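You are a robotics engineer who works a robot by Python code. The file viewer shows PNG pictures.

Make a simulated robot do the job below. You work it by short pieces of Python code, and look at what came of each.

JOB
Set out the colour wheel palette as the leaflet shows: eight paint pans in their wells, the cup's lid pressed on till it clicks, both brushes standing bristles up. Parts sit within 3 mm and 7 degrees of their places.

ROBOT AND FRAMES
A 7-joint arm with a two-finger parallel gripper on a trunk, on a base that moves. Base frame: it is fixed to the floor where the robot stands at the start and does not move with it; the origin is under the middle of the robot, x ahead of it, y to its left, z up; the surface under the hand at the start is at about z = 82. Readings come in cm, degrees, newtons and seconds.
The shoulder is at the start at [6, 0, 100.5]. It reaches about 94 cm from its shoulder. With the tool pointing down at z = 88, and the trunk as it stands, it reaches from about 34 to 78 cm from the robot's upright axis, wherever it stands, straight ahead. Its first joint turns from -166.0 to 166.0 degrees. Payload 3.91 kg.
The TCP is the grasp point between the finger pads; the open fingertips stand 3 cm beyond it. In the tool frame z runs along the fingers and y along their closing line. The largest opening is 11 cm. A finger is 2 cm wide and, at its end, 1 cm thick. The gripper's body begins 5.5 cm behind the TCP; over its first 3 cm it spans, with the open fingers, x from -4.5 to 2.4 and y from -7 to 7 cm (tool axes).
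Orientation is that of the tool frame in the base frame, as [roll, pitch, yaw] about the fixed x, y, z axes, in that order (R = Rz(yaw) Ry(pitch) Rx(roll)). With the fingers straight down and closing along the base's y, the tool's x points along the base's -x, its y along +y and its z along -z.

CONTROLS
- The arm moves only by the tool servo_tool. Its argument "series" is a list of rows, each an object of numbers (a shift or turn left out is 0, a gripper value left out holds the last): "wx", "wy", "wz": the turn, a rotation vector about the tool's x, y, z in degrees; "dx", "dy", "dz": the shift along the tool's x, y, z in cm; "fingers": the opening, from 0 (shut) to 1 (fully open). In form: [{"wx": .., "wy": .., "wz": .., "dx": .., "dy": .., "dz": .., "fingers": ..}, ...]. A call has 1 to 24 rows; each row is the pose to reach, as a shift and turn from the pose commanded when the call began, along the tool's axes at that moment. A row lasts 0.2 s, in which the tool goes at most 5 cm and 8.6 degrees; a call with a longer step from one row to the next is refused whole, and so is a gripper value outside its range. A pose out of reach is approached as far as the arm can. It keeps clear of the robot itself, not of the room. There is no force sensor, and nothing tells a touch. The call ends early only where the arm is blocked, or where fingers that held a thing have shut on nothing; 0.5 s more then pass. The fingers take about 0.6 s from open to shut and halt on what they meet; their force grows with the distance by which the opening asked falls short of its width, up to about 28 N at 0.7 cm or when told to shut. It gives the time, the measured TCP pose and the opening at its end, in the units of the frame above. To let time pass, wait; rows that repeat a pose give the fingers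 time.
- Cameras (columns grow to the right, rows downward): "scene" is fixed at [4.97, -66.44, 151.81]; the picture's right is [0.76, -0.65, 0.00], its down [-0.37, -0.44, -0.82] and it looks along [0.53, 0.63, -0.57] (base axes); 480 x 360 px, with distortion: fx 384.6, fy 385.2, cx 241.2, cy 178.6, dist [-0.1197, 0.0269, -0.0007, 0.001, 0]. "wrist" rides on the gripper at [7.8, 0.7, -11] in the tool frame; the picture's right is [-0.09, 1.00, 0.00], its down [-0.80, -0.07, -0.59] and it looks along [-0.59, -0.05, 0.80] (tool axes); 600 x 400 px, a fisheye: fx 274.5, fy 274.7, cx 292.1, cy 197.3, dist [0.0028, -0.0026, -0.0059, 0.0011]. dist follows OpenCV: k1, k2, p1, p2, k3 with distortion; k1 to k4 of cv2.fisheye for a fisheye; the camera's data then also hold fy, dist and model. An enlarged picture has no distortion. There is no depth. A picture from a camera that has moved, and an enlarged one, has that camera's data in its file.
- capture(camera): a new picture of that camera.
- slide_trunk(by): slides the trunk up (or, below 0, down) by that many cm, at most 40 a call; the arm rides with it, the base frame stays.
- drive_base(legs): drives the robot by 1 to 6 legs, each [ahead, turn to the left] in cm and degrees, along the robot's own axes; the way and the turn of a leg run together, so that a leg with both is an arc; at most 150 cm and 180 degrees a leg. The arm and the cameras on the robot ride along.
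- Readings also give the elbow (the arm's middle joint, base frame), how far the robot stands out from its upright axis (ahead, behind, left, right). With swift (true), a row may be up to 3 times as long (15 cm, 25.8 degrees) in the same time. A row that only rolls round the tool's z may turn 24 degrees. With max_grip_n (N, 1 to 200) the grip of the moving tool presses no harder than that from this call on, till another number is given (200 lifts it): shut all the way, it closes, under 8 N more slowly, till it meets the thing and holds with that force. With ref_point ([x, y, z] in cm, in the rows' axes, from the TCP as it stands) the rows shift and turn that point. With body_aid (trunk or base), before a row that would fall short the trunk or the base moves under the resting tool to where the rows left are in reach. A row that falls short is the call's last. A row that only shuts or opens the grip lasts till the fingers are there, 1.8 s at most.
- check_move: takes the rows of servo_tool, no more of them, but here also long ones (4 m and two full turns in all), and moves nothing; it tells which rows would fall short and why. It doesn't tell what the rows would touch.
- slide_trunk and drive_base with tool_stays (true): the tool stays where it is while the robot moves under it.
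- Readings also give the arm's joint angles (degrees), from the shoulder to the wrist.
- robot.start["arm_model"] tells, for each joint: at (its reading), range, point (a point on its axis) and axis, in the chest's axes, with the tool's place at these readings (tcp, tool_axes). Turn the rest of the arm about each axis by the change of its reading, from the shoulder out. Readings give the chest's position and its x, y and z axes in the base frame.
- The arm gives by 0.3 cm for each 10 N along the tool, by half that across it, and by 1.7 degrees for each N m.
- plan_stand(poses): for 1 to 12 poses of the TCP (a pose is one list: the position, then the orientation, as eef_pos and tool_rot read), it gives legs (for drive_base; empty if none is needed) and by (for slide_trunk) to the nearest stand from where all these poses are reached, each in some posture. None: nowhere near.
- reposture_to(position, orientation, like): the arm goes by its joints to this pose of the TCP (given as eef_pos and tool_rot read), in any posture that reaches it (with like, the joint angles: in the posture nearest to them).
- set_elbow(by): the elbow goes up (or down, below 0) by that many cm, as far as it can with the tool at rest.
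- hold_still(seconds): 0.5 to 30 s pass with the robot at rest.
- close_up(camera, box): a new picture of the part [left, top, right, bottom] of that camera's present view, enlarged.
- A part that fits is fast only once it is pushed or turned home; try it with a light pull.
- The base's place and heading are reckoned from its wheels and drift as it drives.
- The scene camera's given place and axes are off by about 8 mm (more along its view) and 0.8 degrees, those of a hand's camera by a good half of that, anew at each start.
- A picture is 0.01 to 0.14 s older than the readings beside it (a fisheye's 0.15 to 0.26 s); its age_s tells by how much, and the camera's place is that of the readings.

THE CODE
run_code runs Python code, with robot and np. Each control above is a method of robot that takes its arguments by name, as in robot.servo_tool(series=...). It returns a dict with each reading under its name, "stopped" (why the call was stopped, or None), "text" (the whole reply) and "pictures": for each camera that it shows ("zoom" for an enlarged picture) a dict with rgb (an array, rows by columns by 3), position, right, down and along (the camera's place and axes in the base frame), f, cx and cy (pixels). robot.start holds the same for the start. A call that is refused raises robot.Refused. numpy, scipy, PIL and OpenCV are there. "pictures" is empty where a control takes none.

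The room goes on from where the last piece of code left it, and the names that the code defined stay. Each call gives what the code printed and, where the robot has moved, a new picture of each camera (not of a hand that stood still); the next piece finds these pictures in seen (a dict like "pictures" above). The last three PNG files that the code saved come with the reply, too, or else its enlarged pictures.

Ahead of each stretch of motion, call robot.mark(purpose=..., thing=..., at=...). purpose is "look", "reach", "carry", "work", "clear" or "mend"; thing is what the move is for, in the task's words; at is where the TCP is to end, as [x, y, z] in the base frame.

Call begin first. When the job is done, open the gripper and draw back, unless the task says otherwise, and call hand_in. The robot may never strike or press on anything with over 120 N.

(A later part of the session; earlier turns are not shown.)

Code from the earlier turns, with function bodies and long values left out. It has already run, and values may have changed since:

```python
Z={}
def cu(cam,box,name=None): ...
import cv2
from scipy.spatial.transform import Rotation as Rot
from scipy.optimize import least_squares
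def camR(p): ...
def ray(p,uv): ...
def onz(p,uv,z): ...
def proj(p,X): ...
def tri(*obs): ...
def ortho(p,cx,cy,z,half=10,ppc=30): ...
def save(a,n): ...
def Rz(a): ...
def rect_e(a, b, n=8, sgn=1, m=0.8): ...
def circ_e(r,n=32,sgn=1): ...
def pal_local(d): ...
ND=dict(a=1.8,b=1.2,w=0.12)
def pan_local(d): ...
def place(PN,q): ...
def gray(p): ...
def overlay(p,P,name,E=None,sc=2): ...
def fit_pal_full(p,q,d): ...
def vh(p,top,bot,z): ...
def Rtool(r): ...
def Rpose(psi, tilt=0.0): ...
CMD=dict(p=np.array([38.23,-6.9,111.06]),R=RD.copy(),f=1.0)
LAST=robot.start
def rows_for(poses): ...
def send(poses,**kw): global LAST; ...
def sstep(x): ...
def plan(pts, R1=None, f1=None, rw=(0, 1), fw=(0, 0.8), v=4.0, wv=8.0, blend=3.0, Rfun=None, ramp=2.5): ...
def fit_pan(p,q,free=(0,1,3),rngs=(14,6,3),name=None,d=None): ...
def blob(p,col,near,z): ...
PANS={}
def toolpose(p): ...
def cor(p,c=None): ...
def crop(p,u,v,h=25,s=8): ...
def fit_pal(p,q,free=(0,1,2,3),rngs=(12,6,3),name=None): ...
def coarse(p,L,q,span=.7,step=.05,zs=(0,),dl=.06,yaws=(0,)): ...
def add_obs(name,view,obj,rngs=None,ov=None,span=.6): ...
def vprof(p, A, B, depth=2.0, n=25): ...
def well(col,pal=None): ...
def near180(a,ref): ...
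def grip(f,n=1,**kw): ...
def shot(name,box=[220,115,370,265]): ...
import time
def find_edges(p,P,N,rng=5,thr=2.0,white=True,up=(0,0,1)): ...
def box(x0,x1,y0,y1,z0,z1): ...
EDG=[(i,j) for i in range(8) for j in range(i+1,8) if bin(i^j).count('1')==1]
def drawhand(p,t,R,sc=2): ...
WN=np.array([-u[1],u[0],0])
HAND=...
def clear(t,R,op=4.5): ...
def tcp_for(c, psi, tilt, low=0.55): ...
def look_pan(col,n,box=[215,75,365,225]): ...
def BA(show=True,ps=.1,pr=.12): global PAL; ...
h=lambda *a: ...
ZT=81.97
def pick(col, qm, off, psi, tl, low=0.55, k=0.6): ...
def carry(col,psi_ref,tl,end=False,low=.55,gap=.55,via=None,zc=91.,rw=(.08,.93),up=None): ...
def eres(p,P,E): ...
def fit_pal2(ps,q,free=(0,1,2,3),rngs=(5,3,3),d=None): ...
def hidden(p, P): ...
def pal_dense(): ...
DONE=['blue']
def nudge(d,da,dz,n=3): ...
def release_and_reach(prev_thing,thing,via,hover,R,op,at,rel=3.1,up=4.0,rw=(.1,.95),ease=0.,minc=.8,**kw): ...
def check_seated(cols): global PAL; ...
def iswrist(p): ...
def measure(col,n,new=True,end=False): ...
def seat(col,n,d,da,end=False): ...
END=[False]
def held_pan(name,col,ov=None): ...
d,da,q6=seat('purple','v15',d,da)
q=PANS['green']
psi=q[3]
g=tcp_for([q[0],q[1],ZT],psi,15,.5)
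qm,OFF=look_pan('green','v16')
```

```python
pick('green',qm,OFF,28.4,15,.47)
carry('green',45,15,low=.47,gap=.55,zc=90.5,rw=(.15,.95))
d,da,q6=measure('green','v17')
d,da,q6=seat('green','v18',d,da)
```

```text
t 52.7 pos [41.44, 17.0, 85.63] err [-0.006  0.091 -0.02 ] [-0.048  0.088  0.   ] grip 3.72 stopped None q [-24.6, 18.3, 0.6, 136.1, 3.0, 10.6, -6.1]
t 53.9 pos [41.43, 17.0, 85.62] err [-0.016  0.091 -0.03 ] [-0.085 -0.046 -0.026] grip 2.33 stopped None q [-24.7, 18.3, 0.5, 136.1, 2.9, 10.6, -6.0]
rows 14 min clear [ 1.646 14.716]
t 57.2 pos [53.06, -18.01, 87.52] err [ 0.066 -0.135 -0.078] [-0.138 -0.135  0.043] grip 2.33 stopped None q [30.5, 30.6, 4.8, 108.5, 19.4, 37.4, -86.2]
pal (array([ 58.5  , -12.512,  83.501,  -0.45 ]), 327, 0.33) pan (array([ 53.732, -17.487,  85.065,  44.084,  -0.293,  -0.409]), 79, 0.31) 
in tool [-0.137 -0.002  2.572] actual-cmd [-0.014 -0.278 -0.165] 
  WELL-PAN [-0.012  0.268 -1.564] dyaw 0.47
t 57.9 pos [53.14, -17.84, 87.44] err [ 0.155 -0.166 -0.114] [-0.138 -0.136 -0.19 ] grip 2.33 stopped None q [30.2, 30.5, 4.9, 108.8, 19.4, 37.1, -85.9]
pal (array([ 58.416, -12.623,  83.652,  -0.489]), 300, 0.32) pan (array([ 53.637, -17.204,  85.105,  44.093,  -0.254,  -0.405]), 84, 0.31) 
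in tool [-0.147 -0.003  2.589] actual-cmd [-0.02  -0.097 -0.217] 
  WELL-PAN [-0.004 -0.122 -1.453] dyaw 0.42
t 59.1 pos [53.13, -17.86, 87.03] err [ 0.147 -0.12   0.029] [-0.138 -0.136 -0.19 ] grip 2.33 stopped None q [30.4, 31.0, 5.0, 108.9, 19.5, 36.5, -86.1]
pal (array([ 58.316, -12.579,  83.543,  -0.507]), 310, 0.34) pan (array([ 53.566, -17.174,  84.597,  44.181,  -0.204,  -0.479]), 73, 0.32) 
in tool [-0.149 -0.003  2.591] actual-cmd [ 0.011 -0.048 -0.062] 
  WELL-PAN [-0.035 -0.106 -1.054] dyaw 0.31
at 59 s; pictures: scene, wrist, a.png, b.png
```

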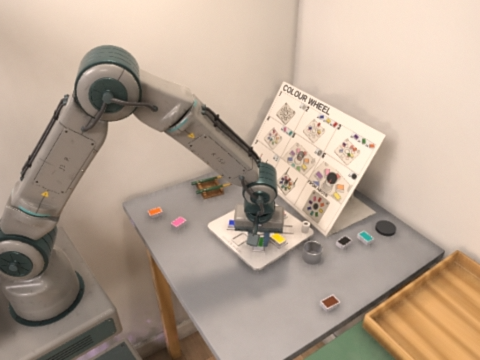

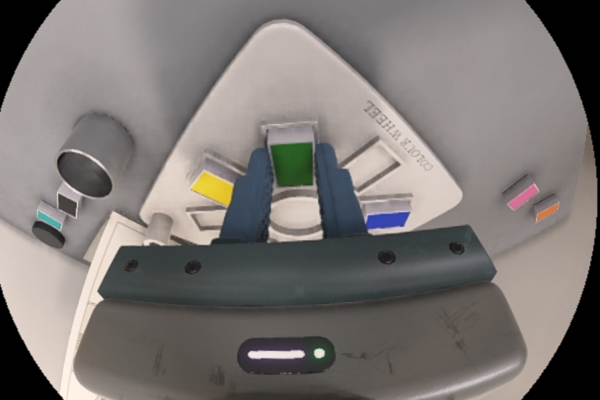

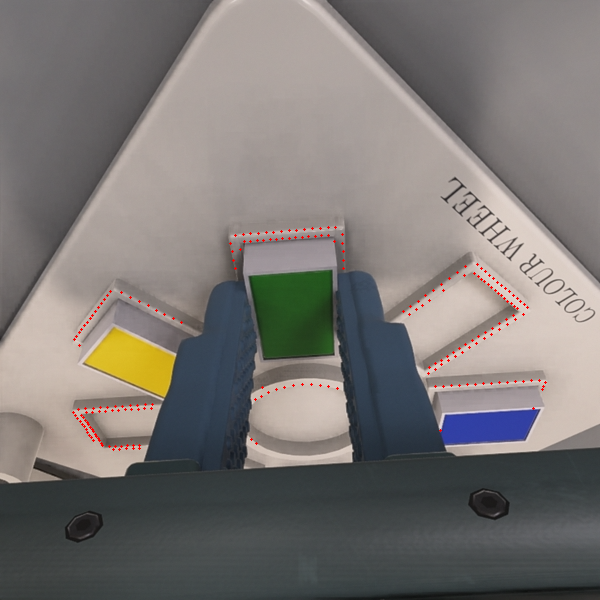

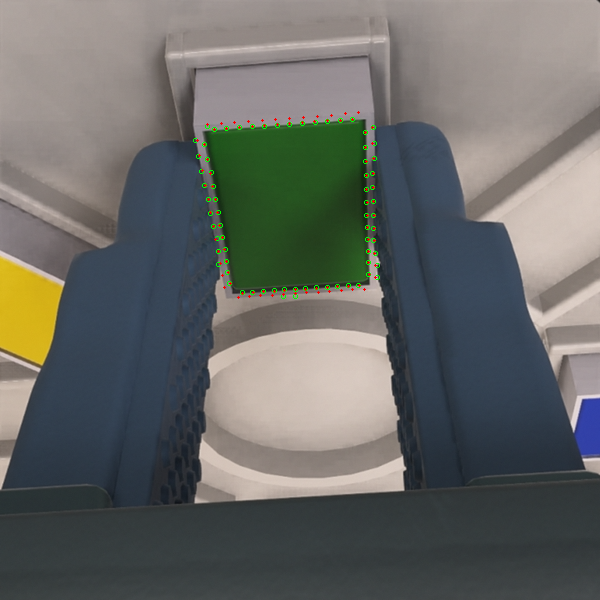

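```python
cu('wrist',[20,105,145,255],'v18cup')
q=PANS['orange'];psi=q[3];g=tcp_for([q[0],q[1],ZT],psi,0,.6)
release_and_reach('green paint pan','orange paint pan',[g+[0,0,5.]],g+[0,0,2.2],Rpose(psi,0),3.8,g,up=4,ease=.05)
DONE.append('green')
qm,OFF=look_pan('orange','v19');check_seated(DONE)
```

```text
rows 14 min clear [ 6.227 14.274]
t 59.9 pos [53.07, -17.69, 87.29] err [0.087 0.05  0.239] [-0.001  0.139 -0.012] grip 3.13 stopped None q [30.3, 31.0, 5.0, 108.7, 19.5, 37.0, -85.9]
t 63.2 pos [40.3, 11.4, 87.78] err [ 0.113 -0.069  0.01 ] [-0.215 -0.06   0.274] grip 3.74 stopped None q [-23.7, 16.3, -5.7, 131.5, 2.6, 32.3, 26.8]
orange (array([ 40.137,  11.474,  83.345, -11.124]), 96, 0.13) prior [ 40.187  11.469  83.17  -11.174] read-cmd [0.031 0.083 0.101]
palette (array([ 58.333, -12.662,  83.422,  -0.639]), 357, 0.17) moved [-0.008 -0.024  0.    -0.044]
blue [0.007 0.067 0.    0.029] (92, 0.13)
yellow [ 0.094  0.021  0.    -0.378] (96, 0.18)
red [0.111 0.099 0.    0.006] (96, 0.15)
purple [ 0.08   0.072  0.    -0.208] (96, 0.06)
green [ 0.025  0.082  0.    -0.066] (96, 0.12)
at 63 s; pictures: scene, wrist, b.png, a.png
```

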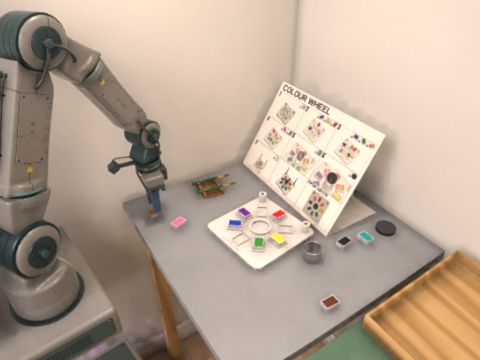

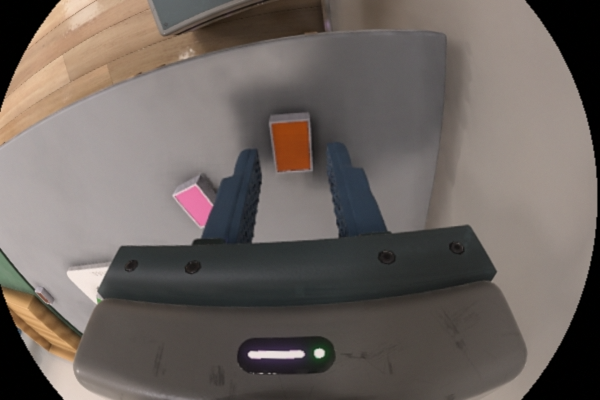

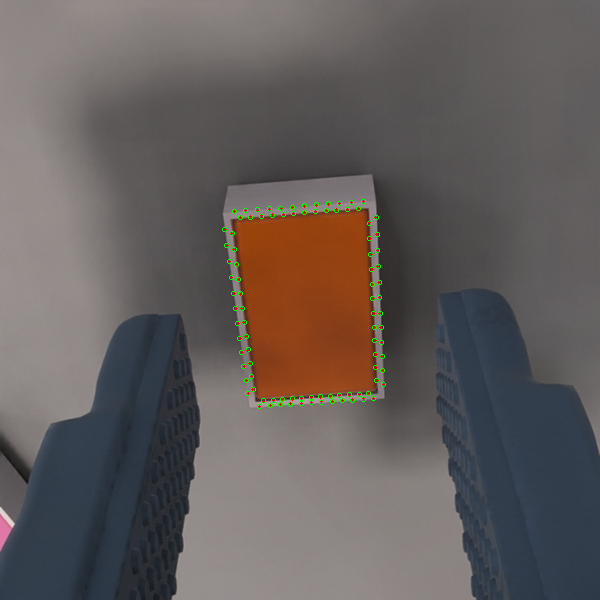

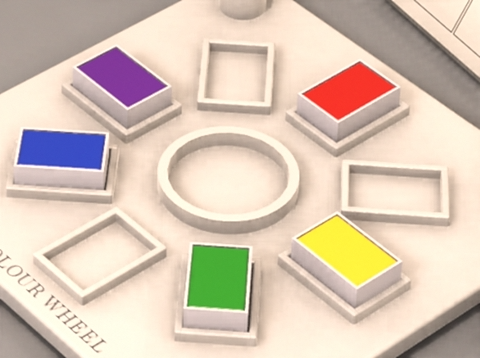

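```python
def seat(col,n,d,da,end=False):
    assert np.hypot(*d[:2])<.4
    nudge(.6*d,.5*da,min(d[2]+1.5,-.1))
    d,da,q=measure(col,n+'a',end=end)
    assert np.abs(d[:2]).max()<.15
    nudge(.6*d,0,d[2]+.9,n=4)
    return measure(col,n+'b',end=end)
pick('orange',qm,OFF,qm[3],0,.58)
carry('orange',-45,0,low=.58,gap=.6,zc=91.,rw=(.1,.92))
d,da,q6=measure('orange','v20')
d,da,q6=seat('orange','v21',d,da)
```

```text
t 64.2 pos [40.36, 11.51, 85.6] err [0.221 0.088 0.005] [-0.215 -0.06   0.224] grip 3.74 stopped None q [-23.2, 19.4, -5.3, 132.2, 3.3, 28.5, 26.2]
t 65.4 pos [40.36, 11.51, 85.62] err [0.221 0.088 0.025] [-0.235 -0.157 -0.177] grip 2.34 stopped None q [-23.4, 19.4, -5.4, 132.2, 3.3, 28.5, 26.7]
rows 15 min clear [6.279 6.398]
t 68.7 pos [63.1, -17.51, 87.55] err [ 0.065 -0.08  -0.052] [0.072 0.212 0.395] grip 2.34 stopped None q [6.0, 45.1, -17.5, 81.5, 14.8, 55.8, 18.3]
pal (array([ 58.333, -12.614,  83.488,  -0.793]), 273, 0.44) pan (array([ 62.98 , -17.386,  85.271, -45.624,  -0.079,  -0.249]), 62, 0.12) 
in tool [ 0.024 -0.005  2.378] actual-cmd [-0.002  0.022 -0.019] 
  WELL-PAN [ 0.031 -0.037 -1.783] dyaw -0.17
t 69.5 pos [63.09, -17.51, 87.33] err [ 0.036 -0.058  0.012] [ 0.002  0.141 -0.221] grip 2.34 stopped None q [6.0, 45.3, -17.5, 81.6, 15.0, 55.6, 18.7]
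pal (array([ 58.407, -12.685,  83.456,  -0.97 ]), 261, 0.42) pan (array([ 63.077, -17.491,  84.969, -46.116,  -0.126,  -0.268]), 66, 0.15) 
in tool [ 0.023 -0.004  2.381] actual-cmd [ 0.018  0.025 -0.003] 
  WELL-PAN [-0.008 -0.017 -1.513] dyaw 0.15
t 70.6 pos [63.13, -17.46, 86.84] err [0.081 0.003 0.134] [-0.07   0.072 -0.121] grip 2.34 stopped None q [6.0, 45.6, -17.4, 82.0, 15.1, 54.8, 18.5]
pal (array([ 58.389, -12.673,  83.324,  -0.856]), 249, 0.51) pan (array([ 63.059, -17.501,  84.366, -46.038,  -0.148,  -0.405]), 70, 0.16) 
in tool [ 0.022 -0.005  2.385] actual-cmd [0.008 0.011 0.142] 
  WELL-PAN [ 0.002  0.014 -1.042] dyaw 0.18
at 71 s; pictures: scene, wrist, a.png, b.png
```

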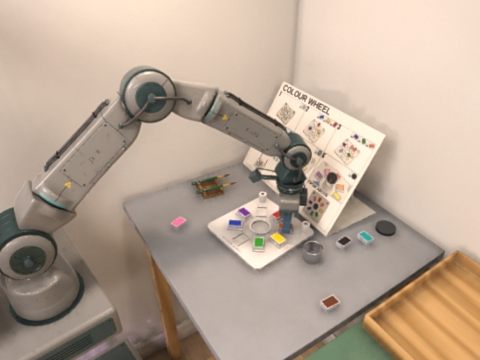

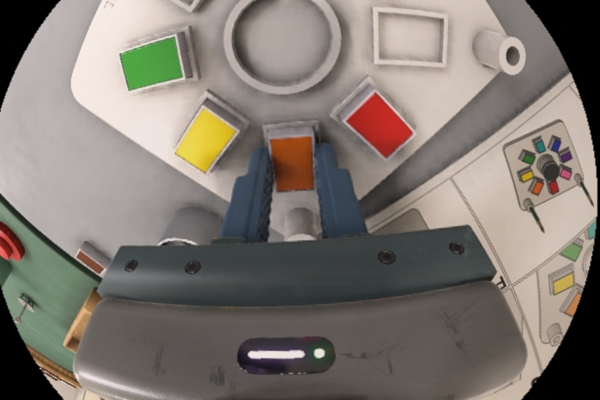

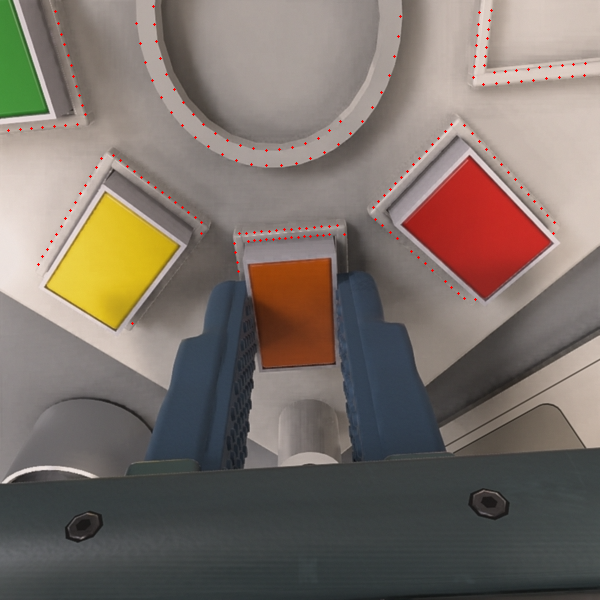

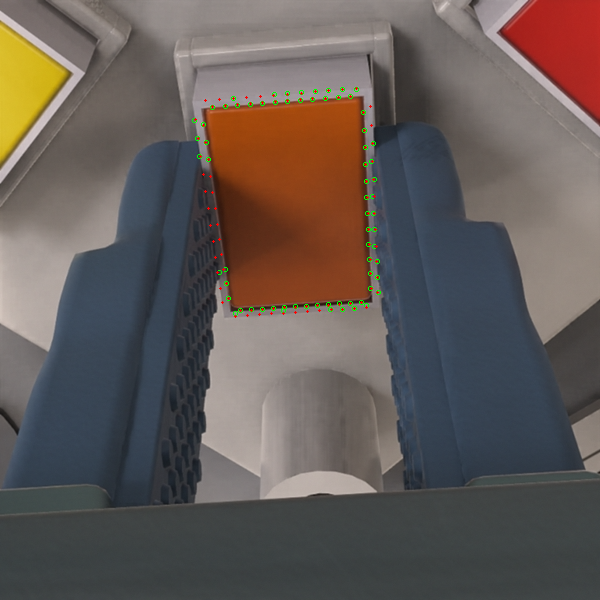

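```python
cu('wrist',[465,15,540,90],'v21post')
q=PANS['pink'];psi=q[3];g=tcp_for([q[0],q[1],ZT],psi,0,.6)
release_and_reach('orange paint pan','pink paint pan',[g+[0,0,5.]],g+[0,0,2.2],Rpose(psi,0),3.8,g,up=4.2)
DONE.append('orange')
qm,OFF=look_pan('pink','v22');check_seated(DONE)
```

```text
rows 14 min clear [13.821  5.887]
t 71.1 pos [63.02, -17.36, 86.69] err [-0.029  0.103 -0.016] [-0.07   0.072 -0.121] grip 3.12 stopped None q [6.0, 45.6, -17.4, 82.3, 15.1, 54.5, 18.5]
t 74.4 pos [42.85, 3.43, 87.71] err [-0.037 -0.029 -0.06 ] [0.277 0.152 0.141] grip 3.73 stopped None q [-8.1, 17.5, -3.4, 130.0, 2.4, 32.5, -7.3]
pink (array([43.026,  3.457, 83.242, 10.071]), 95, 0.11) prior [42.887  3.459 83.17  10.158] read-cmd [0.022 0.007 0.003]
palette (array([ 58.333, -12.662,  83.422,  -0.638]), 338, 0.16) moved [-0.008 -0.025  0.    -0.043]
blue [0.008 0.067 0.    0.029] (92, 0.12)
yellow [ 0.094  0.021  0.    -0.383] (96, 0.17)
red [0.111 0.1   0.    0.006] (96, 0.14)
purple [ 0.08   0.072  0.    -0.211] (96, 0.06)
green [ 0.025  0.082  0.    -0.072] (96, 0.12)
orange [ 0.009  0.066  0.    -0.483] (96, 0.14)
at 74 s; pictures: scene, wrist, b.png, a.png
```

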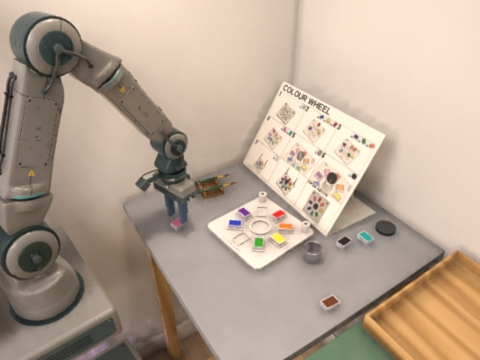

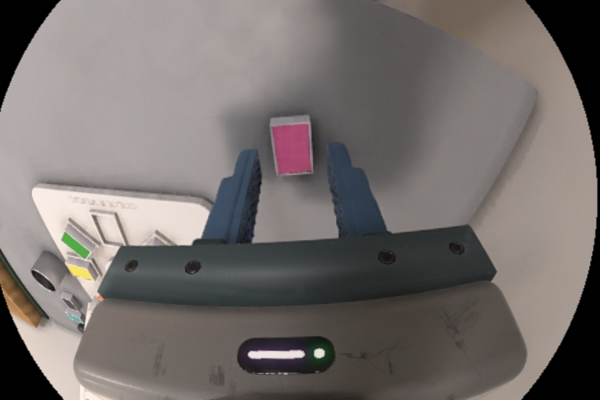

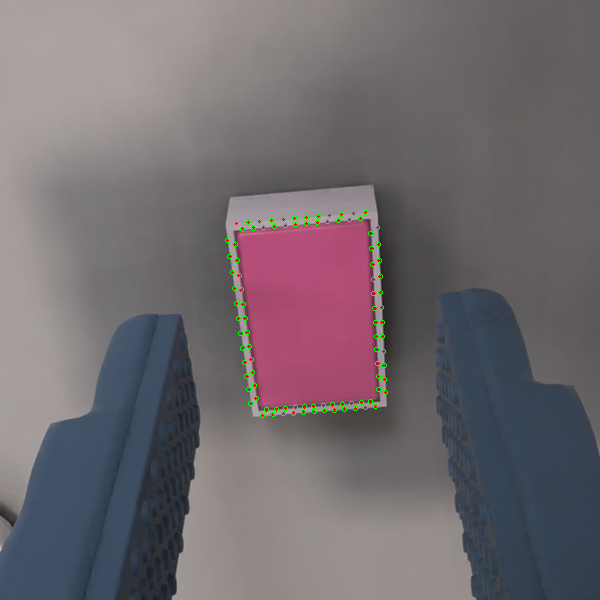

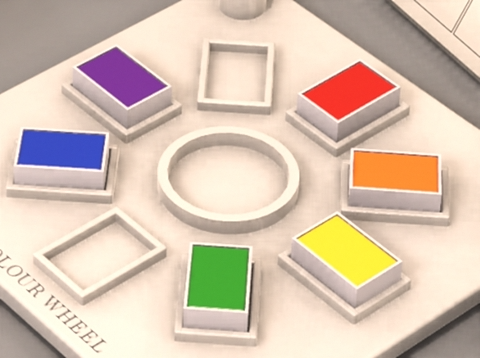

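```python
pick('pink',qm,OFF,qm[3],0,.58)
carry('pink',45,0,low=.58,gap=.6,zc=91.,rw=(.1,.92))
d,da,q6=measure('pink','v23')
d,da,q6=seat('pink','v24',d,da)
```

```text
t 75.2 pos [43.0, 3.33, 85.56] err [ 0.043 -0.124 -0.032] [0.278 0.151 0.228] grip 3.73 stopped None q [-7.8, 20.5, -3.1, 130.5, 2.8, 29.1, -7.7]
t 76.2 pos [43.01, 3.35, 85.55] err [ 0.053 -0.104 -0.042] [0.278 0.151 0.228] grip 2.33 stopped None q [-7.8, 20.5, -3.1, 130.5, 2.8, 29.0, -7.7]
rows 12 min clear [13.818  7.422]
t 79.1 pos [63.18, -7.96, 87.76] err [ 0.046 -0.016  0.158] [-0.28   0.286  0.095] grip 2.31 stopped None q [9.4, 41.2, 2.3, 86.6, -2.1, 52.5, -50.9]
pal (array([ 58.466, -12.54 ,  83.471,  -1.01 ]), 251, 0.3) pan (array([63.221, -7.9  , 85.312, 44.31 , -0.423, -0.551]), 79, 0.21) 
in tool [-0.026 -0.001  2.357] actual-cmd [-0.079 -0.032  0.019] 
  WELL-PAN [ 0.072  0.019 -1.841] dyaw -0.32
t 80.1 pos [63.33, -7.98, 87.12] err [ 0.153 -0.048 -0.14 ] [-0.21   0.214  0.255] grip 2.31 stopped None q [9.4, 41.7, 2.3, 86.7, -2.1, 51.9, -50.8]
pal (array([ 58.267, -12.559,  83.549,  -0.861]), 243, 0.34) pan (array([63.121, -7.873, 84.884, 44.483, -0.365, -0.493]), 81, 0.29) 
in tool [-0.024 -0.002  2.354] actual-cmd [-0.008 -0.009 -0.15 ] 
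  WELL-PAN [-0.04  -0.014 -1.335] dyaw -0.34
t 81.2 pos [63.22, -8.07, 86.8] err [ 0.067 -0.13  -0.025] [0.007 0.566 0.154] grip 2.31 stopped None q [9.5, 42.1, 2.4, 86.6, -2.1, 51.8, -50.8]
pal (array([ 58.305, -12.448,  83.456,  -0.968]), 241, 0.39) pan (array([63.141, -7.782, 84.495, 44.387, -0.261, -0.683]), 77, 0.27) 
in tool [-0.033 -0.001  2.37 ] actual-cmd [-0.015 -0.024  0.005] 
  WELL-PAN [-0.013 -0.004 -1.039] dyaw -0.36
at 81 s; pictures: scene, wrist, a.png, b.png
```

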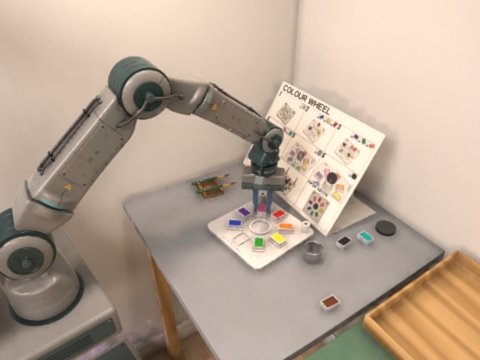

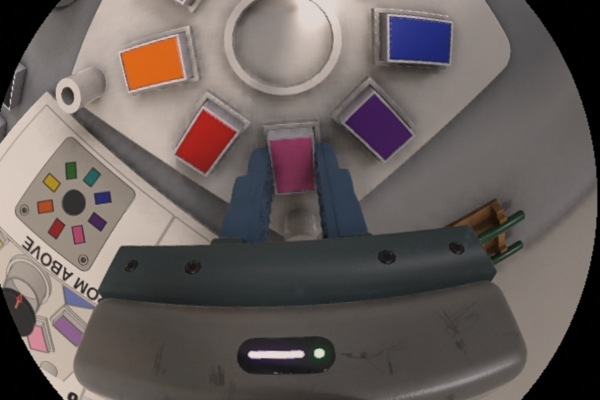

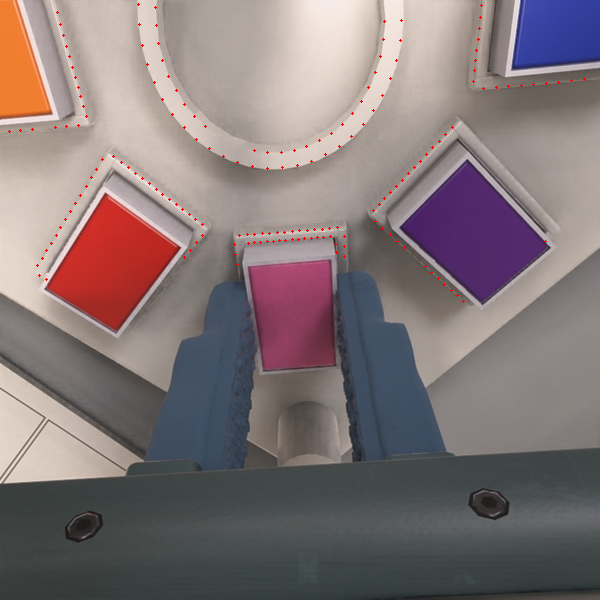

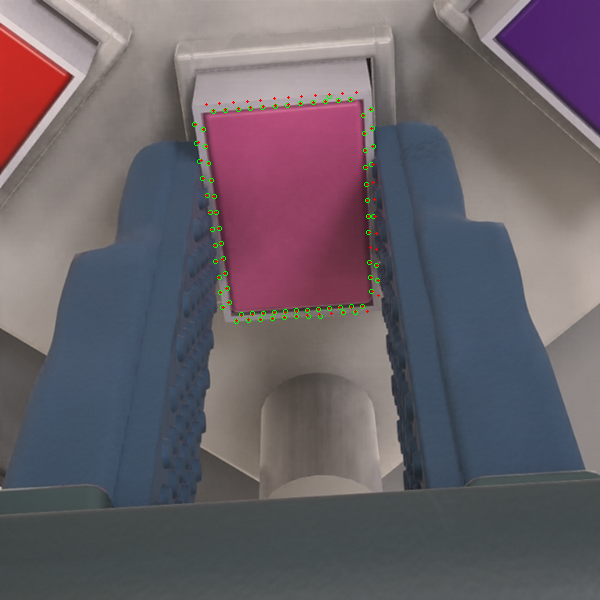

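```python
print('leg',onz(cor(Z['s_floor']),[(254,318),(272,351),(300,334)],0))
z=cu('scene',[366,213,406,243],'s_lid');save(cv2.resize(z['rgb'],None,fx=2,fy=2,interpolation=cv2.INTER_CUBIC),'a.png')
z=cu('scene',[315,120,425,250],'s_edge');save(cv2.resize(z['rgb'],None,fx=2,fy=2,interpolation=cv2.INTER_CUBIC),'b.png')
q=PANS['teal']
def pose(t,R): return list(map(float,t))+list(map(float,Rot.from_matrix(R).as_euler('xyz',degrees=True)))
for psi,tl in((q[3]-90,16),(q[3]-90,20),(q[3]-90,23),(q[3],0)):
    g=tcp_for([q[0],q[1],ZT],psi,tl,.5);print(psi,tl,robot.check_move(series=rows_for([(g+[0,0,4],Rpose(psi,tl),.3),(g,Rpose(psi,tl),.3)]))['text'])
for psi,tl in((0,35),(0,40),(5,42),(10,45)):
    g=tcp_for([83.3,-34.3,81.85],psi,tl,.2);print(psi,tl,robot.check_move(series=rows_for([(g+[0,0,4],Rpose(psi,tl),.3),(g,Rpose(psi,tl),.3)]))['text'])
print(robot.plan_stand(poses=[pose([q[0],q[1],85.5],Rpose(q[3],0)),pose([82.3,-34.6,85.2],Rpose(20,20))]))
```

```text
leg [[39.076 20.501  0.   ]
 [38.531 15.386  0.   ]
 [42.34  15.016  0.   ]]
-9.046645836977703 16 every row is in reach
-9.046645836977703 20 every row is in reach
-9.046645836977703 23 every row is in reach
80.9533541630223 0 would fall short: row 1, 2 (row 1: the arm is stretched; short by 7.5 cm and 9.0 degrees; no clear posture reaches the last pose from here; it does with the base 20.0 cm ahead and 0.0 to the left; with body_aid the robot looks for a place from which the rows are in reach)
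0 35 every row is in reach
0 40 every row is in reach
5 42 every row is in reach
10 45 every row is in reach
{'stopped': None, 'text': 'legs: [[0.0, -18.4], [23.72, 0.0], [0.0, 3.4]]\nby: 10.0', 'legs': [[0.0, -18.4], [23.72, 0.0], [0.0, 3.4]], 'by': 10.0, 'pictures': {}}
at 81 s; pictures: scene, wrist, a.png, b.png
```

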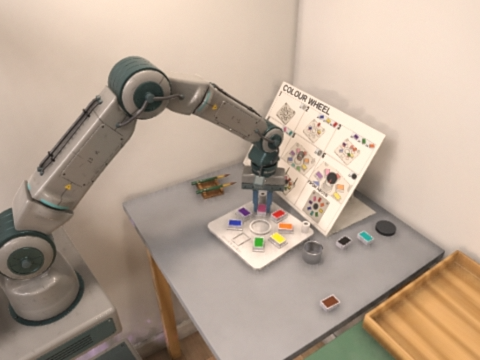

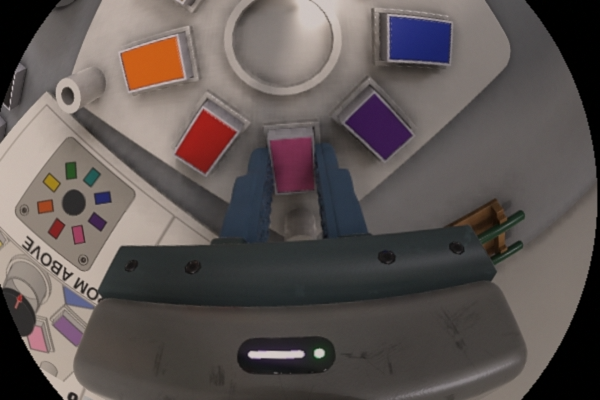

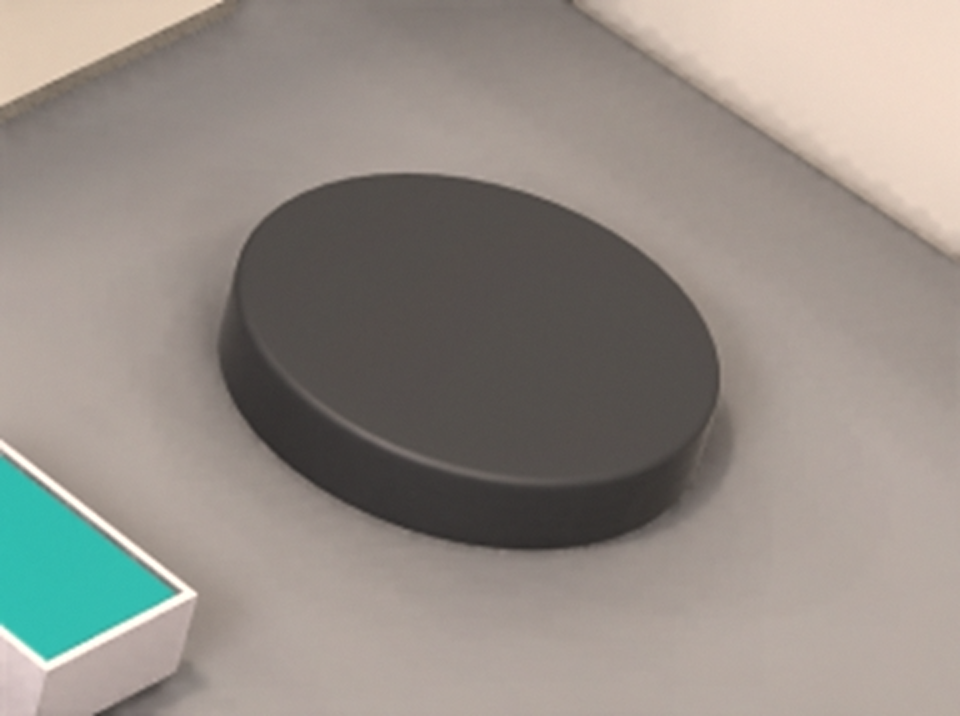

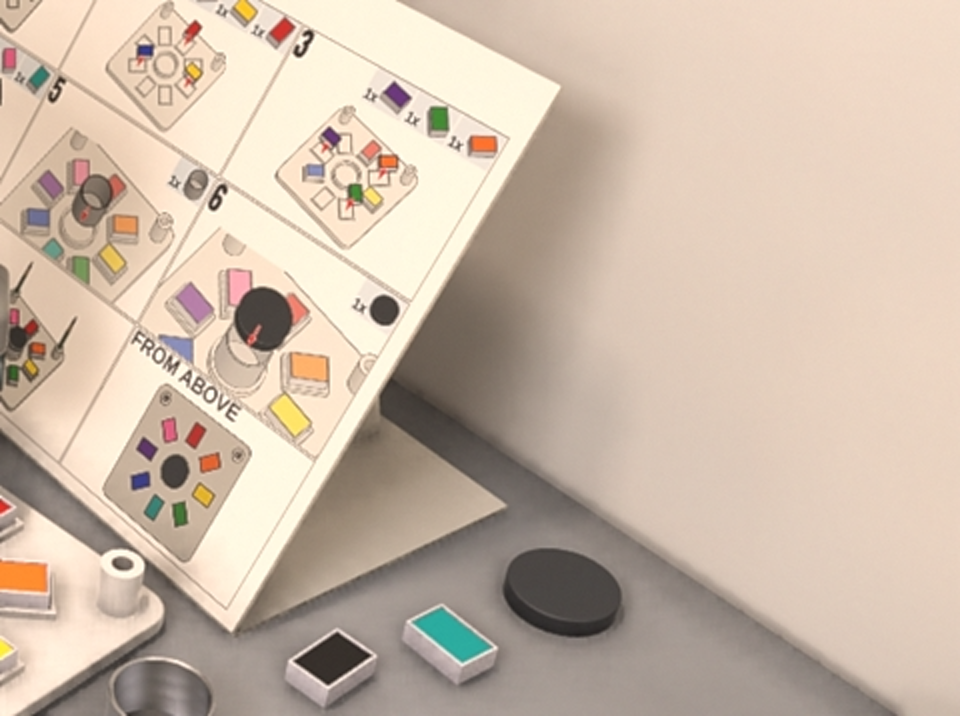

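```python
TZ=81.82
pe=cor(Z['s_edge']);pc=cor(Z['s_cup'])
FR=onz(pc,(312,70),TZ+.15);FL=onz(cor(Z['s_br']),(349,46),TZ+.15);LU=(FL-FR)/np.linalg.norm(FL-FR);LB=np.array([LU[1],-LU[0],0])
PB=onz(pe,h(508,506),TZ+.2);print(FR,FL,np.degrees(np.arctan2(LB[1],LB[0])),'plate corner',(PB-FR)@LU,(PB-FR)@LB)
dd=ray(pe,h(561,87))[0];TR=pe['position']+((FR-pe['position'])@LU)/(dd@LU)*dd;print(TR,np.degrees(np.arctan2((TR-FR)@LB,(TR-FR)[2])))
print('wrist FR',onz(cor(seen['wrist']),(49,93),TZ+.15))
print('teal',(PANS['teal'][:3]-FR)@LU,(PANS['teal'][:3]-FR)@LB)
def cyl_fit(ps,x,free,sgn,rngs=(10,5,3),name=None,bottom=True,thr=1.,sel=None,sgn_near=None):
    # x: cx, cy, ztop, r, height; silhouette: far half of the top rim, near half of the bottom rim
    x=np.array(x,float);free=list(free);t=np.arange(120)*np.pi/60;U=np.c_[np.cos(t),np.sin(t),0*t]
    def pts(p,x):
        v=x0[:3]-p['position'];far=U@v>0;P=x[:3]+x[3]*U;P[~far,2]-=x[4];return P
    x0=x.copy()
    for rng in rngs:
        Es=[find_edges(p,pts(p,x),-sgn*U,rng,thr,white=False) for p in ps]
        if sel: Es=[tuple(k[sel(p,pts(p,x)[E[0]])] for k in E) for p,E in zip(ps,Es)]
        def f(y): xx=x.copy();xx[free]=y;return np.concatenate([eres(p,pts(p,xx),E) for p,E in zip(ps,Es)])
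        s=least_squares(f,x[free],loss='cauchy',f_scale=.7);x[free]=s.x
    if name: overlay(ps[0],pts(ps[0],x),name,Es[0],1)
    return x,len(s.fun),round(float(np.median(abs(s.fun))),2)
pl_=cor(Z['s_lid']);c=onz(pl_,h(478,328),TZ+1.1)
for H in(1.0,1.2):
    c=onz(pl_,h(478,328),TZ+H);r=cyl_fit([pl_],[c[0],c[1],TZ+H,2.7,H],(0,1,3,4),-1,name='a.png');print(r)
LID=r[0];print('lid',(LID[:3]-FR)@LU,(LID[:3]-FR)@LB,'back edge',(onz(pe,h((600,520),(895,714)),TZ)-LID[:3])@LB)
def ring_fit(ps,x,free=(0,1,2,3,4),rngs=(8,4,3),name=None,sel=None,thr=1.5):
    x=np.array(x,float);free=list(free);t=np.arange(90)*np.pi/45;U=np.c_[np.cos(t),np.sin(t),0*t];N=np.vstack([-U,U])
    pts=lambda x:np.vstack([x[:3]+x[3]*U,x[:3]+x[4]*U])
    for rng in rngs:
        Es=[find_edges(p,pts(x),N,rng,thr) for p in ps]
        if sel: Es=[tuple(k[sel(p,pts(x)[E[0]])] for k in E) for p,E in zip(ps,Es)]
        def f(y): xx=x.copy();xx[free]=y;return np.concatenate([eres(p,pts(xx),E) for p,E in zip(ps,Es)])
        s=least_squares(f,x[free],loss='cauchy',f_scale=.7);x[free]=s.x
    if name: overlay(ps[0],pts(x),name,Es[0],1)
    return x,len(s.fun),round(float(np.median(abs(s.fun))),2)
c=onz(pc,(206.5,160),85.3);print(c)
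print(ring_fit([pc],[*c,2.38,2.25],free=(0,1,3,4)))
r=ring_fit([cor(Z['v12cup']),cor(Z['v9cup']),cor(Z['v18cup']),pc],[*c,2.38,2.25],rngs=(16,10,6,5),name='b.png');print(r);CUP=r[0]
save(Z['v9cup']['rgb'],'c.png')
```

```text
[ 70.251 -25.68   81.97 ] [77.036 16.209 81.97 ] -9.2013771411868 plate corner 0.02974779529465884 19.158267483289794
[ 84.834 -28.042 108.324] 29.27460407272857
wrist FR [ 70.264 -25.509  81.97 ]
teal -6.270307777984916 8.09381234885297
(array([ 85.015, -34.494,  82.82 ,   2.746,   1.051]), 119, 0.12)
(array([ 84.783, -34.59 ,  83.02 ,   2.738,   1.048]), 119, 0.12)
lid -6.471382739462459 15.769941154664245 back edge [6.909 7.613]
[ 61.565 -28.148  85.3  ]
(array([ 61.598, -28.097,  85.3  ,   2.363,   2.231]), 173, 0.3)
(array([ 61.587, -28.11 ,  85.355,   2.388,   2.223]), 569, 1.09)
at 81 s; pictures: a.png, b.png, c.png
```

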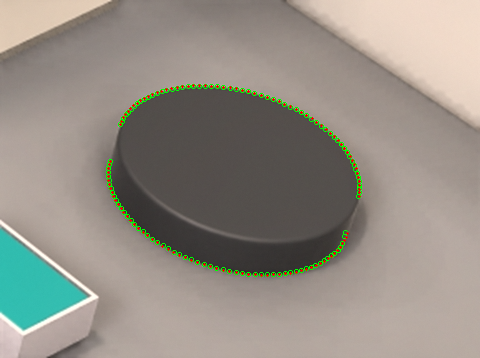

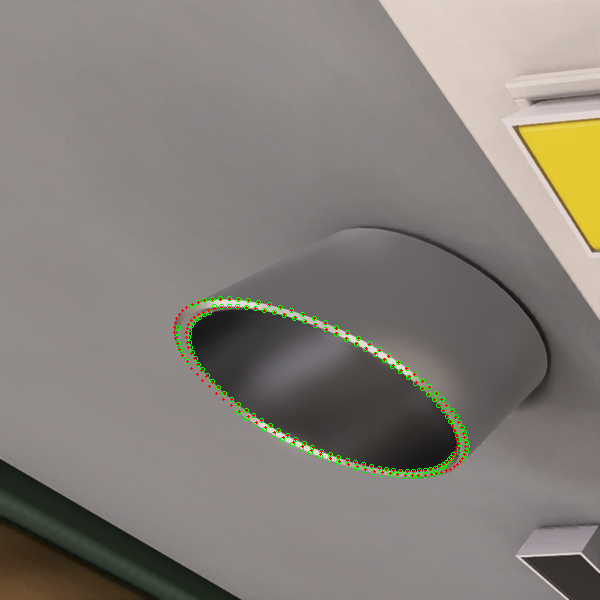

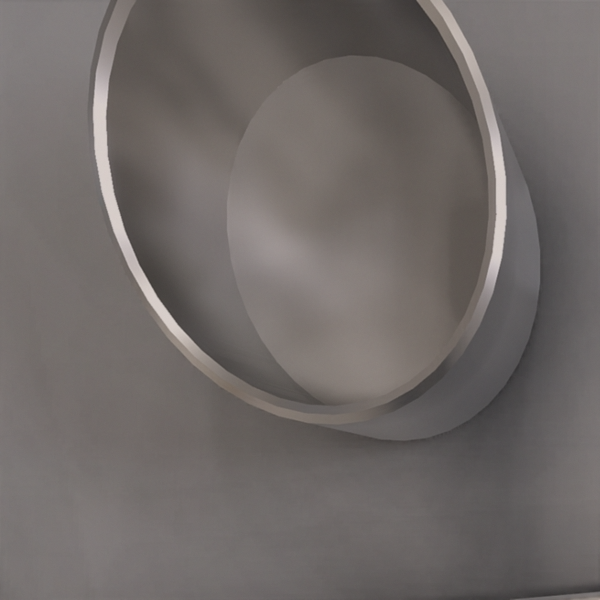

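```python
def dense(B,n=14): return np.vstack([np.linspace(B[i],B[j],n) for i,j in EDG])
HAND['body']=box(-2.45,2.45,-5.65,5.65,-10.3,-5.5)
HP=np.vstack([dense(B) for B in HAND.values()]);LV=(TR-FR)/np.linalg.norm(TR-FR);LN=np.cross(LV,LU);LN*=np.sign(LN[2]);LH=np.linalg.norm(TR-FR);LW=np.linalg.norm(FL-FR)
def dboard(X):
    Y=np.atleast_2d(X)-FR;u,v,n=Y@LU,Y@LV,Y@LN
    return np.sqrt((u-np.clip(u,0,LW))**2+(v-np.clip(v,0,LH))**2+(n-np.clip(n,-.1,.45))**2)
def clear(t,R,op=4.5):
    X=np.vstack([HP,dense(box(-1,1,-op/2-1.4,op/2+1.4,-5.5,0.5)),dense(box(-1,1,-op/2-1,op/2+1,.5,3))])@R.T+t;w=t+R@[0,0,-20.5]
    return np.array([min(28.8-(X@WN).max(),28.8-w@WN-6.2),min(dboard(X).min(),dboard(w)[0]-6.2)])
q=PANS['teal']
for tl in(12,14,16,18):
    psi=q[3]-90;g=tcp_for([q[0],q[1],ZT],psi,tl,.45)-.3*LU;print(tl,clear(g,Rpose(psi,tl),5),robot.check_move(series=rows_for([(g+[0,0,3]-LU,Rpose(psi,tl),.3),(g,Rpose(psi,tl),.3)]))['text'][:90])
for psi in(-9,0,6):
  for tl in(33,36,39,42):
    g=tcp_for([LID[0],LID[1],TZ],psi,tl,.2)+Rz(psi)@[.6,0,0];print(psi,tl,clear(g,Rpose(psi,tl),7),robot.check_move(series=rows_for([(g+[0,0,2.5],Rpose(psi,tl),.3),(g,Rpose(psi,tl),.3)]))['text'][:90])
```

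```text
12 [46.047  0.921] would fall short: row 1, 2 (row 1: the arm is stretched; short by 2.1 cm and 4.0 degrees; 
14 [46.021  0.922] would fall short: row 1 (row 1: the arm is stretched; short by 0.9 cm and 1.0 degrees; ano
16 [45.994  0.923] every row is in reach
18 [45.968  0.924] every row is in reach
-9 33 [45.991  1.282] would fall short: row 1, 2 (row 1: the arm is stretched; short by 1.8 cm and 3.0 degrees; 
-9 36 [45.958  1.133] every row is in reach
-9 39 [45.926  1.027] every row is in reach
-9 42 [45.896  0.958] every row is in reach
0 33 [47.227  2.273] would fall short: row 1, 2 (row 1: the arm is stretched; short by 3.2 cm and 5.0 degrees; 
0 36 [47.281  2.278] would fall short: row 1, 2 (row 1: the arm is stretched; short by 1.6 cm and 3.0 degrees; 
0 39 [47.335  2.278] every row is in reach
0 42 [47.387  2.267] every row is in reach
6 33 [47.534  2.929] would fall short: row 1, 2 (row 1: the arm is stretched; short by 4.2 cm and 6.0 degrees; 
6 36 [47.634  2.902] would fall short: row 1, 2 (row 1: the arm is stretched; short by 2.7 cm and 4.0 degrees; 
6 39 [47.732  2.862] would fall short: row 1, 2 (row 1: the arm is stretched; short by 1.3 cm and 2.0 degrees; 
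6 42 [47.828  2.871] every row is in reach
at 81 s; pictures: scene, wrist
```

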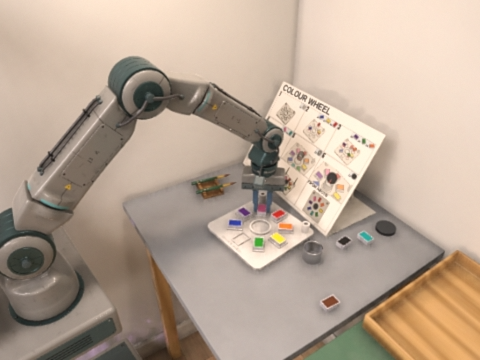

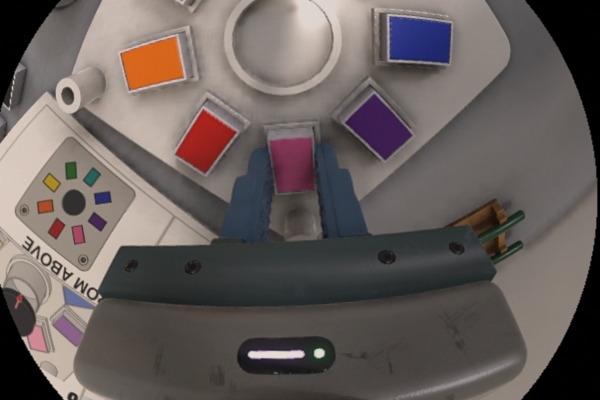

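```python
def release_and_reach(prev_thing,thing,via,hover,R,op,at,rel=3.1,up=4.0,rw=(.1,.95),ease=0.,minc=.8,v=4.,blend=2.2,fw=(.2,.7),**kw):
    p=CMD['p'].copy();U=np.array([0,0,up]) if np.isscalar(up) else np.array(up)
    mk=lambda:plan([p+U]+via+[hover],R,op/11,rw=rw,fw=fw,blend=blend,ramp=3,v=v)
    pl=mk()
    cl=np.array([clear(a,b,max(op,rel)) for a,b,c in pl]).min(0);print('rows',len(pl),'min clear',cl);assert cl.min()>minc
    tx=robot.check_move(series=rows_for(pl[::-1][::2][::-1]+[(np.array(at),R,.3)]))['text'];assert tx.startswith('every row'),tx
    robot.mark(purpose='clear',thing=prev_thing,at=(p+U).tolist())
    send([(p+[0,0,ease],CMD['R'],rel/11)]*(2 if ease else 1))
    robot.mark(purpose='reach',thing=thing,at=list(map(float,at)))
    send(mk(),**kw);time.sleep(.45)
q=PANS['teal'];psi=q[3]-90;g=tcp_for([q[0],q[1],ZT],psi,19,.45)+.25*LB
release_and_reach('pink paint pan','teal paint pan',[g-9*LB-1.8*LU+[0,0,5]],g-1.0*LU+[0,0,2.6],Rpose(psi,19),5.0,g,up=4.5,rw=(.06,.7),v=3.2,blend=3.2)
DONE.append('pink')
qm,OFF=look_pan('teal','v25');check_seated(DONE)
z=cu('wrist',[330,60,600,340],'v25e');save(z['rgb'],'c.png')
```

```text
rows 17 min clear [22.632  1.623]
t 81.8 pos [63.24, -8.1, 86.77] err [ 0.087 -0.16  -0.055] [ 0.215  0.209 -0.045] grip 3.08 stopped None q [9.6, 41.9, 2.4, 86.9, -2.0, 51.3, -50.8]
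t 85.7 pos [76.39, -34.04, 88.07] err [ 0.03  -0.003 -0.112] [-0.093  0.015  0.014] grip 5.03 stopped None q [25.2, 68.6, -7.8, 33.3, 14.7, 60.7, -23.1]
teal (array([ 77.275, -33.233,  83.279,  80.915]), 96, 0.15) prior [ 77.238 -33.164  83.17   80.953] read-cmd [-0.12   0.026 -0.16 ]
palette (array([ 58.335, -12.658,  83.422,  -0.63 ]), 322, 0.16) moved [-0.007 -0.021  0.    -0.035]
blue [0.007 0.064 0.    0.024] (93, 0.12)
yellow [ 0.092  0.017  0.    -0.387] (96, 0.16)
red [0.112 0.094 0.    0.003] (96, 0.11)
purple [ 0.082  0.068  0.    -0.215] (96, 0.05)
green [ 0.023  0.078  0.    -0.076] (96, 0.11)
orange [ 0.007  0.062  0.    -0.483] (96, 0.11)
pink [ 0.086  0.023  0.    -0.026] (96, 0.13)
at 86 s; pictures: scene, wrist, b.png, a.png, c.png
```

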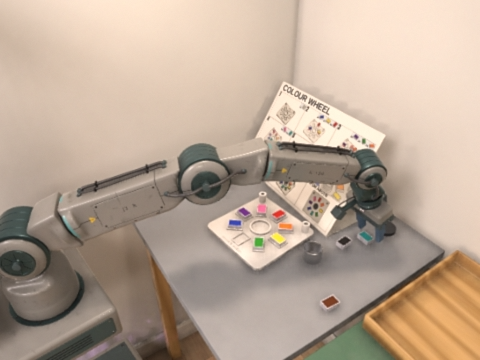

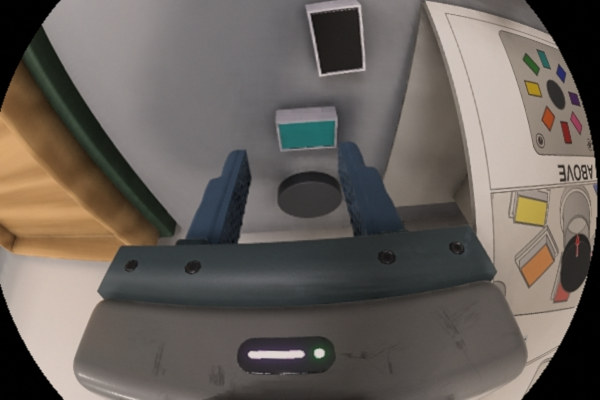

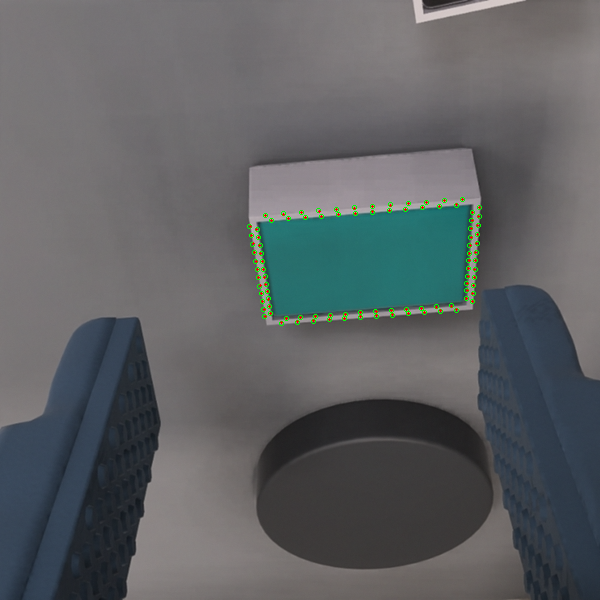

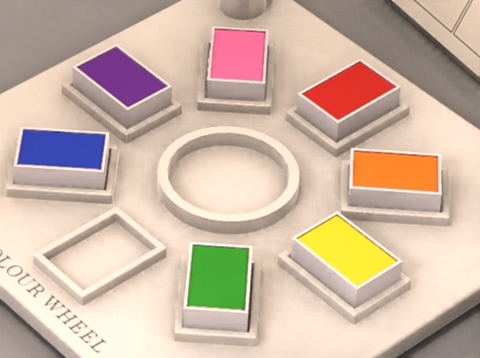

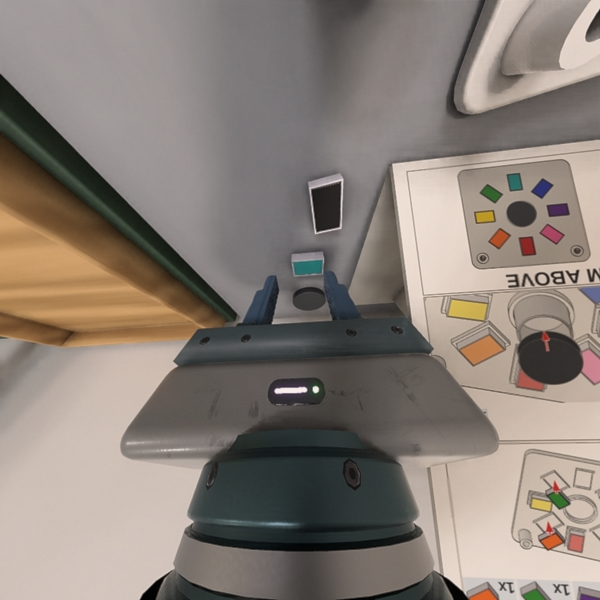

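```python
W=cor(seen['wrist']);t,R=toolpose(seen['wrist'])
for uv in[(427,5),(452,75),(468,150),(476,220)]:
    dd=ray(W,uv)[0];X=W['position']+((FR+.3*LN-W['position'])@LN)/(dd@LN)*dd;print(X,(X-FR)@LU,R.T@(X-t))
for uv in[(496,271),(98,289),(524,340)]:
    dd=R.T@ray(W,uv)[0];o=R.T@(W['position']-t);print(o+dd*(2.4-o[0])/dd[0])
r=cyl_fit([cor(Z['v25'])],[84.95,-34.55,82.95,2.74,1.05],(0,1,2,4),-1,rngs=(12,6,3),name='a.png');print(r,r[0][:3]-qm[:3]+PANS['teal'][:3])
```

```text
[ 70.247 -25.753  82.598] -0.07303087432414744 [8.583 7.227 2.762]
[ 72.242 -26.063  86.198] -0.06003738817028462 [5.502 7.226 0.015]
[ 73.844 -26.373  89.108] -0.10979388578011565 [ 3.012  7.164 -2.205]
[ 75.175 -26.584  91.512] -0.1053230202272337 [ 0.955  7.159 -4.039]
[ 2.4    5.373 -7.426]
[ 2.4   -5.331 -7.375]
[ 2.4    5.237 -9.468]
(array([ 85.074, -34.55 ,  82.958,   2.74 ,   1.087]), 119, 0.17) [ 85.037 -34.481  82.85 ]
at 86 s; pictures: a.png
```

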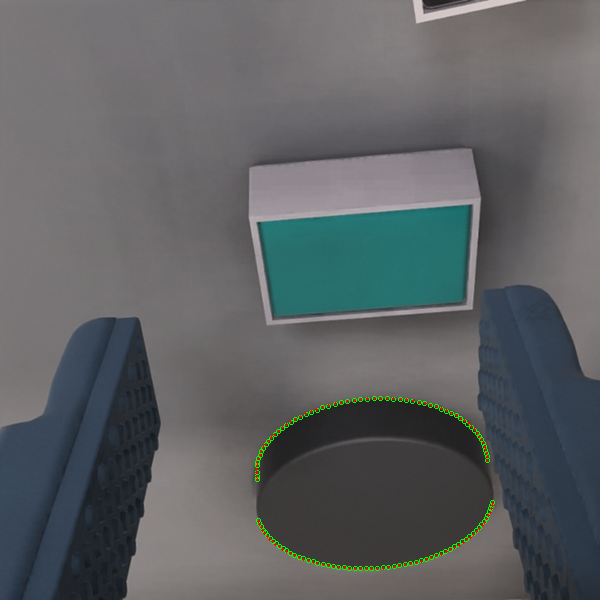

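```python
LID=np.array([85.0,-34.5,82.87,2.74,1.07])
c=.6*(qm[:3]-OFF)+.4*PANS['teal'][:3];psi=qm[3]-90;g=tcp_for(c-[0,0,1.2],psi,19,.42)+.25*LB-.08*LU
robot.mark(purpose='reach',thing='teal paint pan',at=g.tolist())
send(plan([g+[0,0,1.2],g],Rpose(psi,19),v=1.2,blend=.8));r=grip(0,max_grip_n=15);assert r['grip_width']>3.2
END[0]=True
c,a=well('teal');psi2=near180(a+90,-90);hh=tcp_for(c+[0,0,.6],psi2,19,.45)+Rz(psi2)@[.25,0,0];p=CMD['p']
pl=plan([p-LU*.9-.5*LB+[0,0,3.0],p-9*LB-2*LU+[0,0,5.6],np.r_[hh[:2],91.],hh],Rpose(psi2,19),rw=(.25,.95),blend=3,ramp=3,v=3.5)
print(len(pl),np.array([clear(a,b,3.6) for a,b,_ in pl]).min(0));print(np.array([a for a,b,_ in pl[:9]]))
tx=robot.check_move(series=rows_for(pl[:24]))['text'];assert tx.startswith('every'),tx
robot.mark(purpose='carry',thing='teal paint pan',at=(hh-[0,0,.9]).tolist())
send(pl);time.sleep(.45)
d,da,q6=measure('teal','v26',end=True)
```

```text
t 86.9 pos [76.69, -33.12, 85.84] err [0.088 0.066 0.126] [-0.093  0.015  0.152] grip 5.03 stopped None q [24.3, 69.2, -7.6, 35.9, 14.8, 57.4, -23.0]
t 88.2 pos [76.67, -33.1, 85.87] err [0.068 0.086 0.156] [-0.093  0.015  0.052] grip 3.54 stopped None q [24.3, 69.1, -7.6, 36.0, 14.8, 57.4, -23.0]
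19 [19.998  0.903]
[[ 76.489 -33.328  86.243]
 [ 75.922 -33.709  87.764]
 [ 73.699 -33.915  89.377]
 [ 70.491 -33.819  90.375]
 [ 67.384 -32.961  91.137]
 [ 65.258 -30.749  91.271]
 [ 63.816 -28.747  91.242]
 [ 62.598 -27.056  91.218]
 [ 61.495 -25.525  91.196]]
t 92.5 pos [51.62, -11.96, 87.62] err [-0.021 -0.119 -0.014] [ 0.301  0.092 -0.037] grip 3.53 stopped None q [-32.3, 39.0, -50.6, 113.4, 17.5, 37.3, 66.6]
pal (array([ 58.34 , -12.706,  83.533,  -0.592]), 239, 0.35) pan (array([ 51.633, -12.58 ,  85.16 ,  -0.615,  -0.342,   0.087]), 68, 0.15) 
in tool [ 0.099 -0.008  2.634] actual-cmd [ 0.01   0.086 -0.06 ] 
  WELL-PAN [-0.001 -0.057 -1.627] dyaw 0.02
at 92 s; pictures: scene, wrist, a.png, b.png
```

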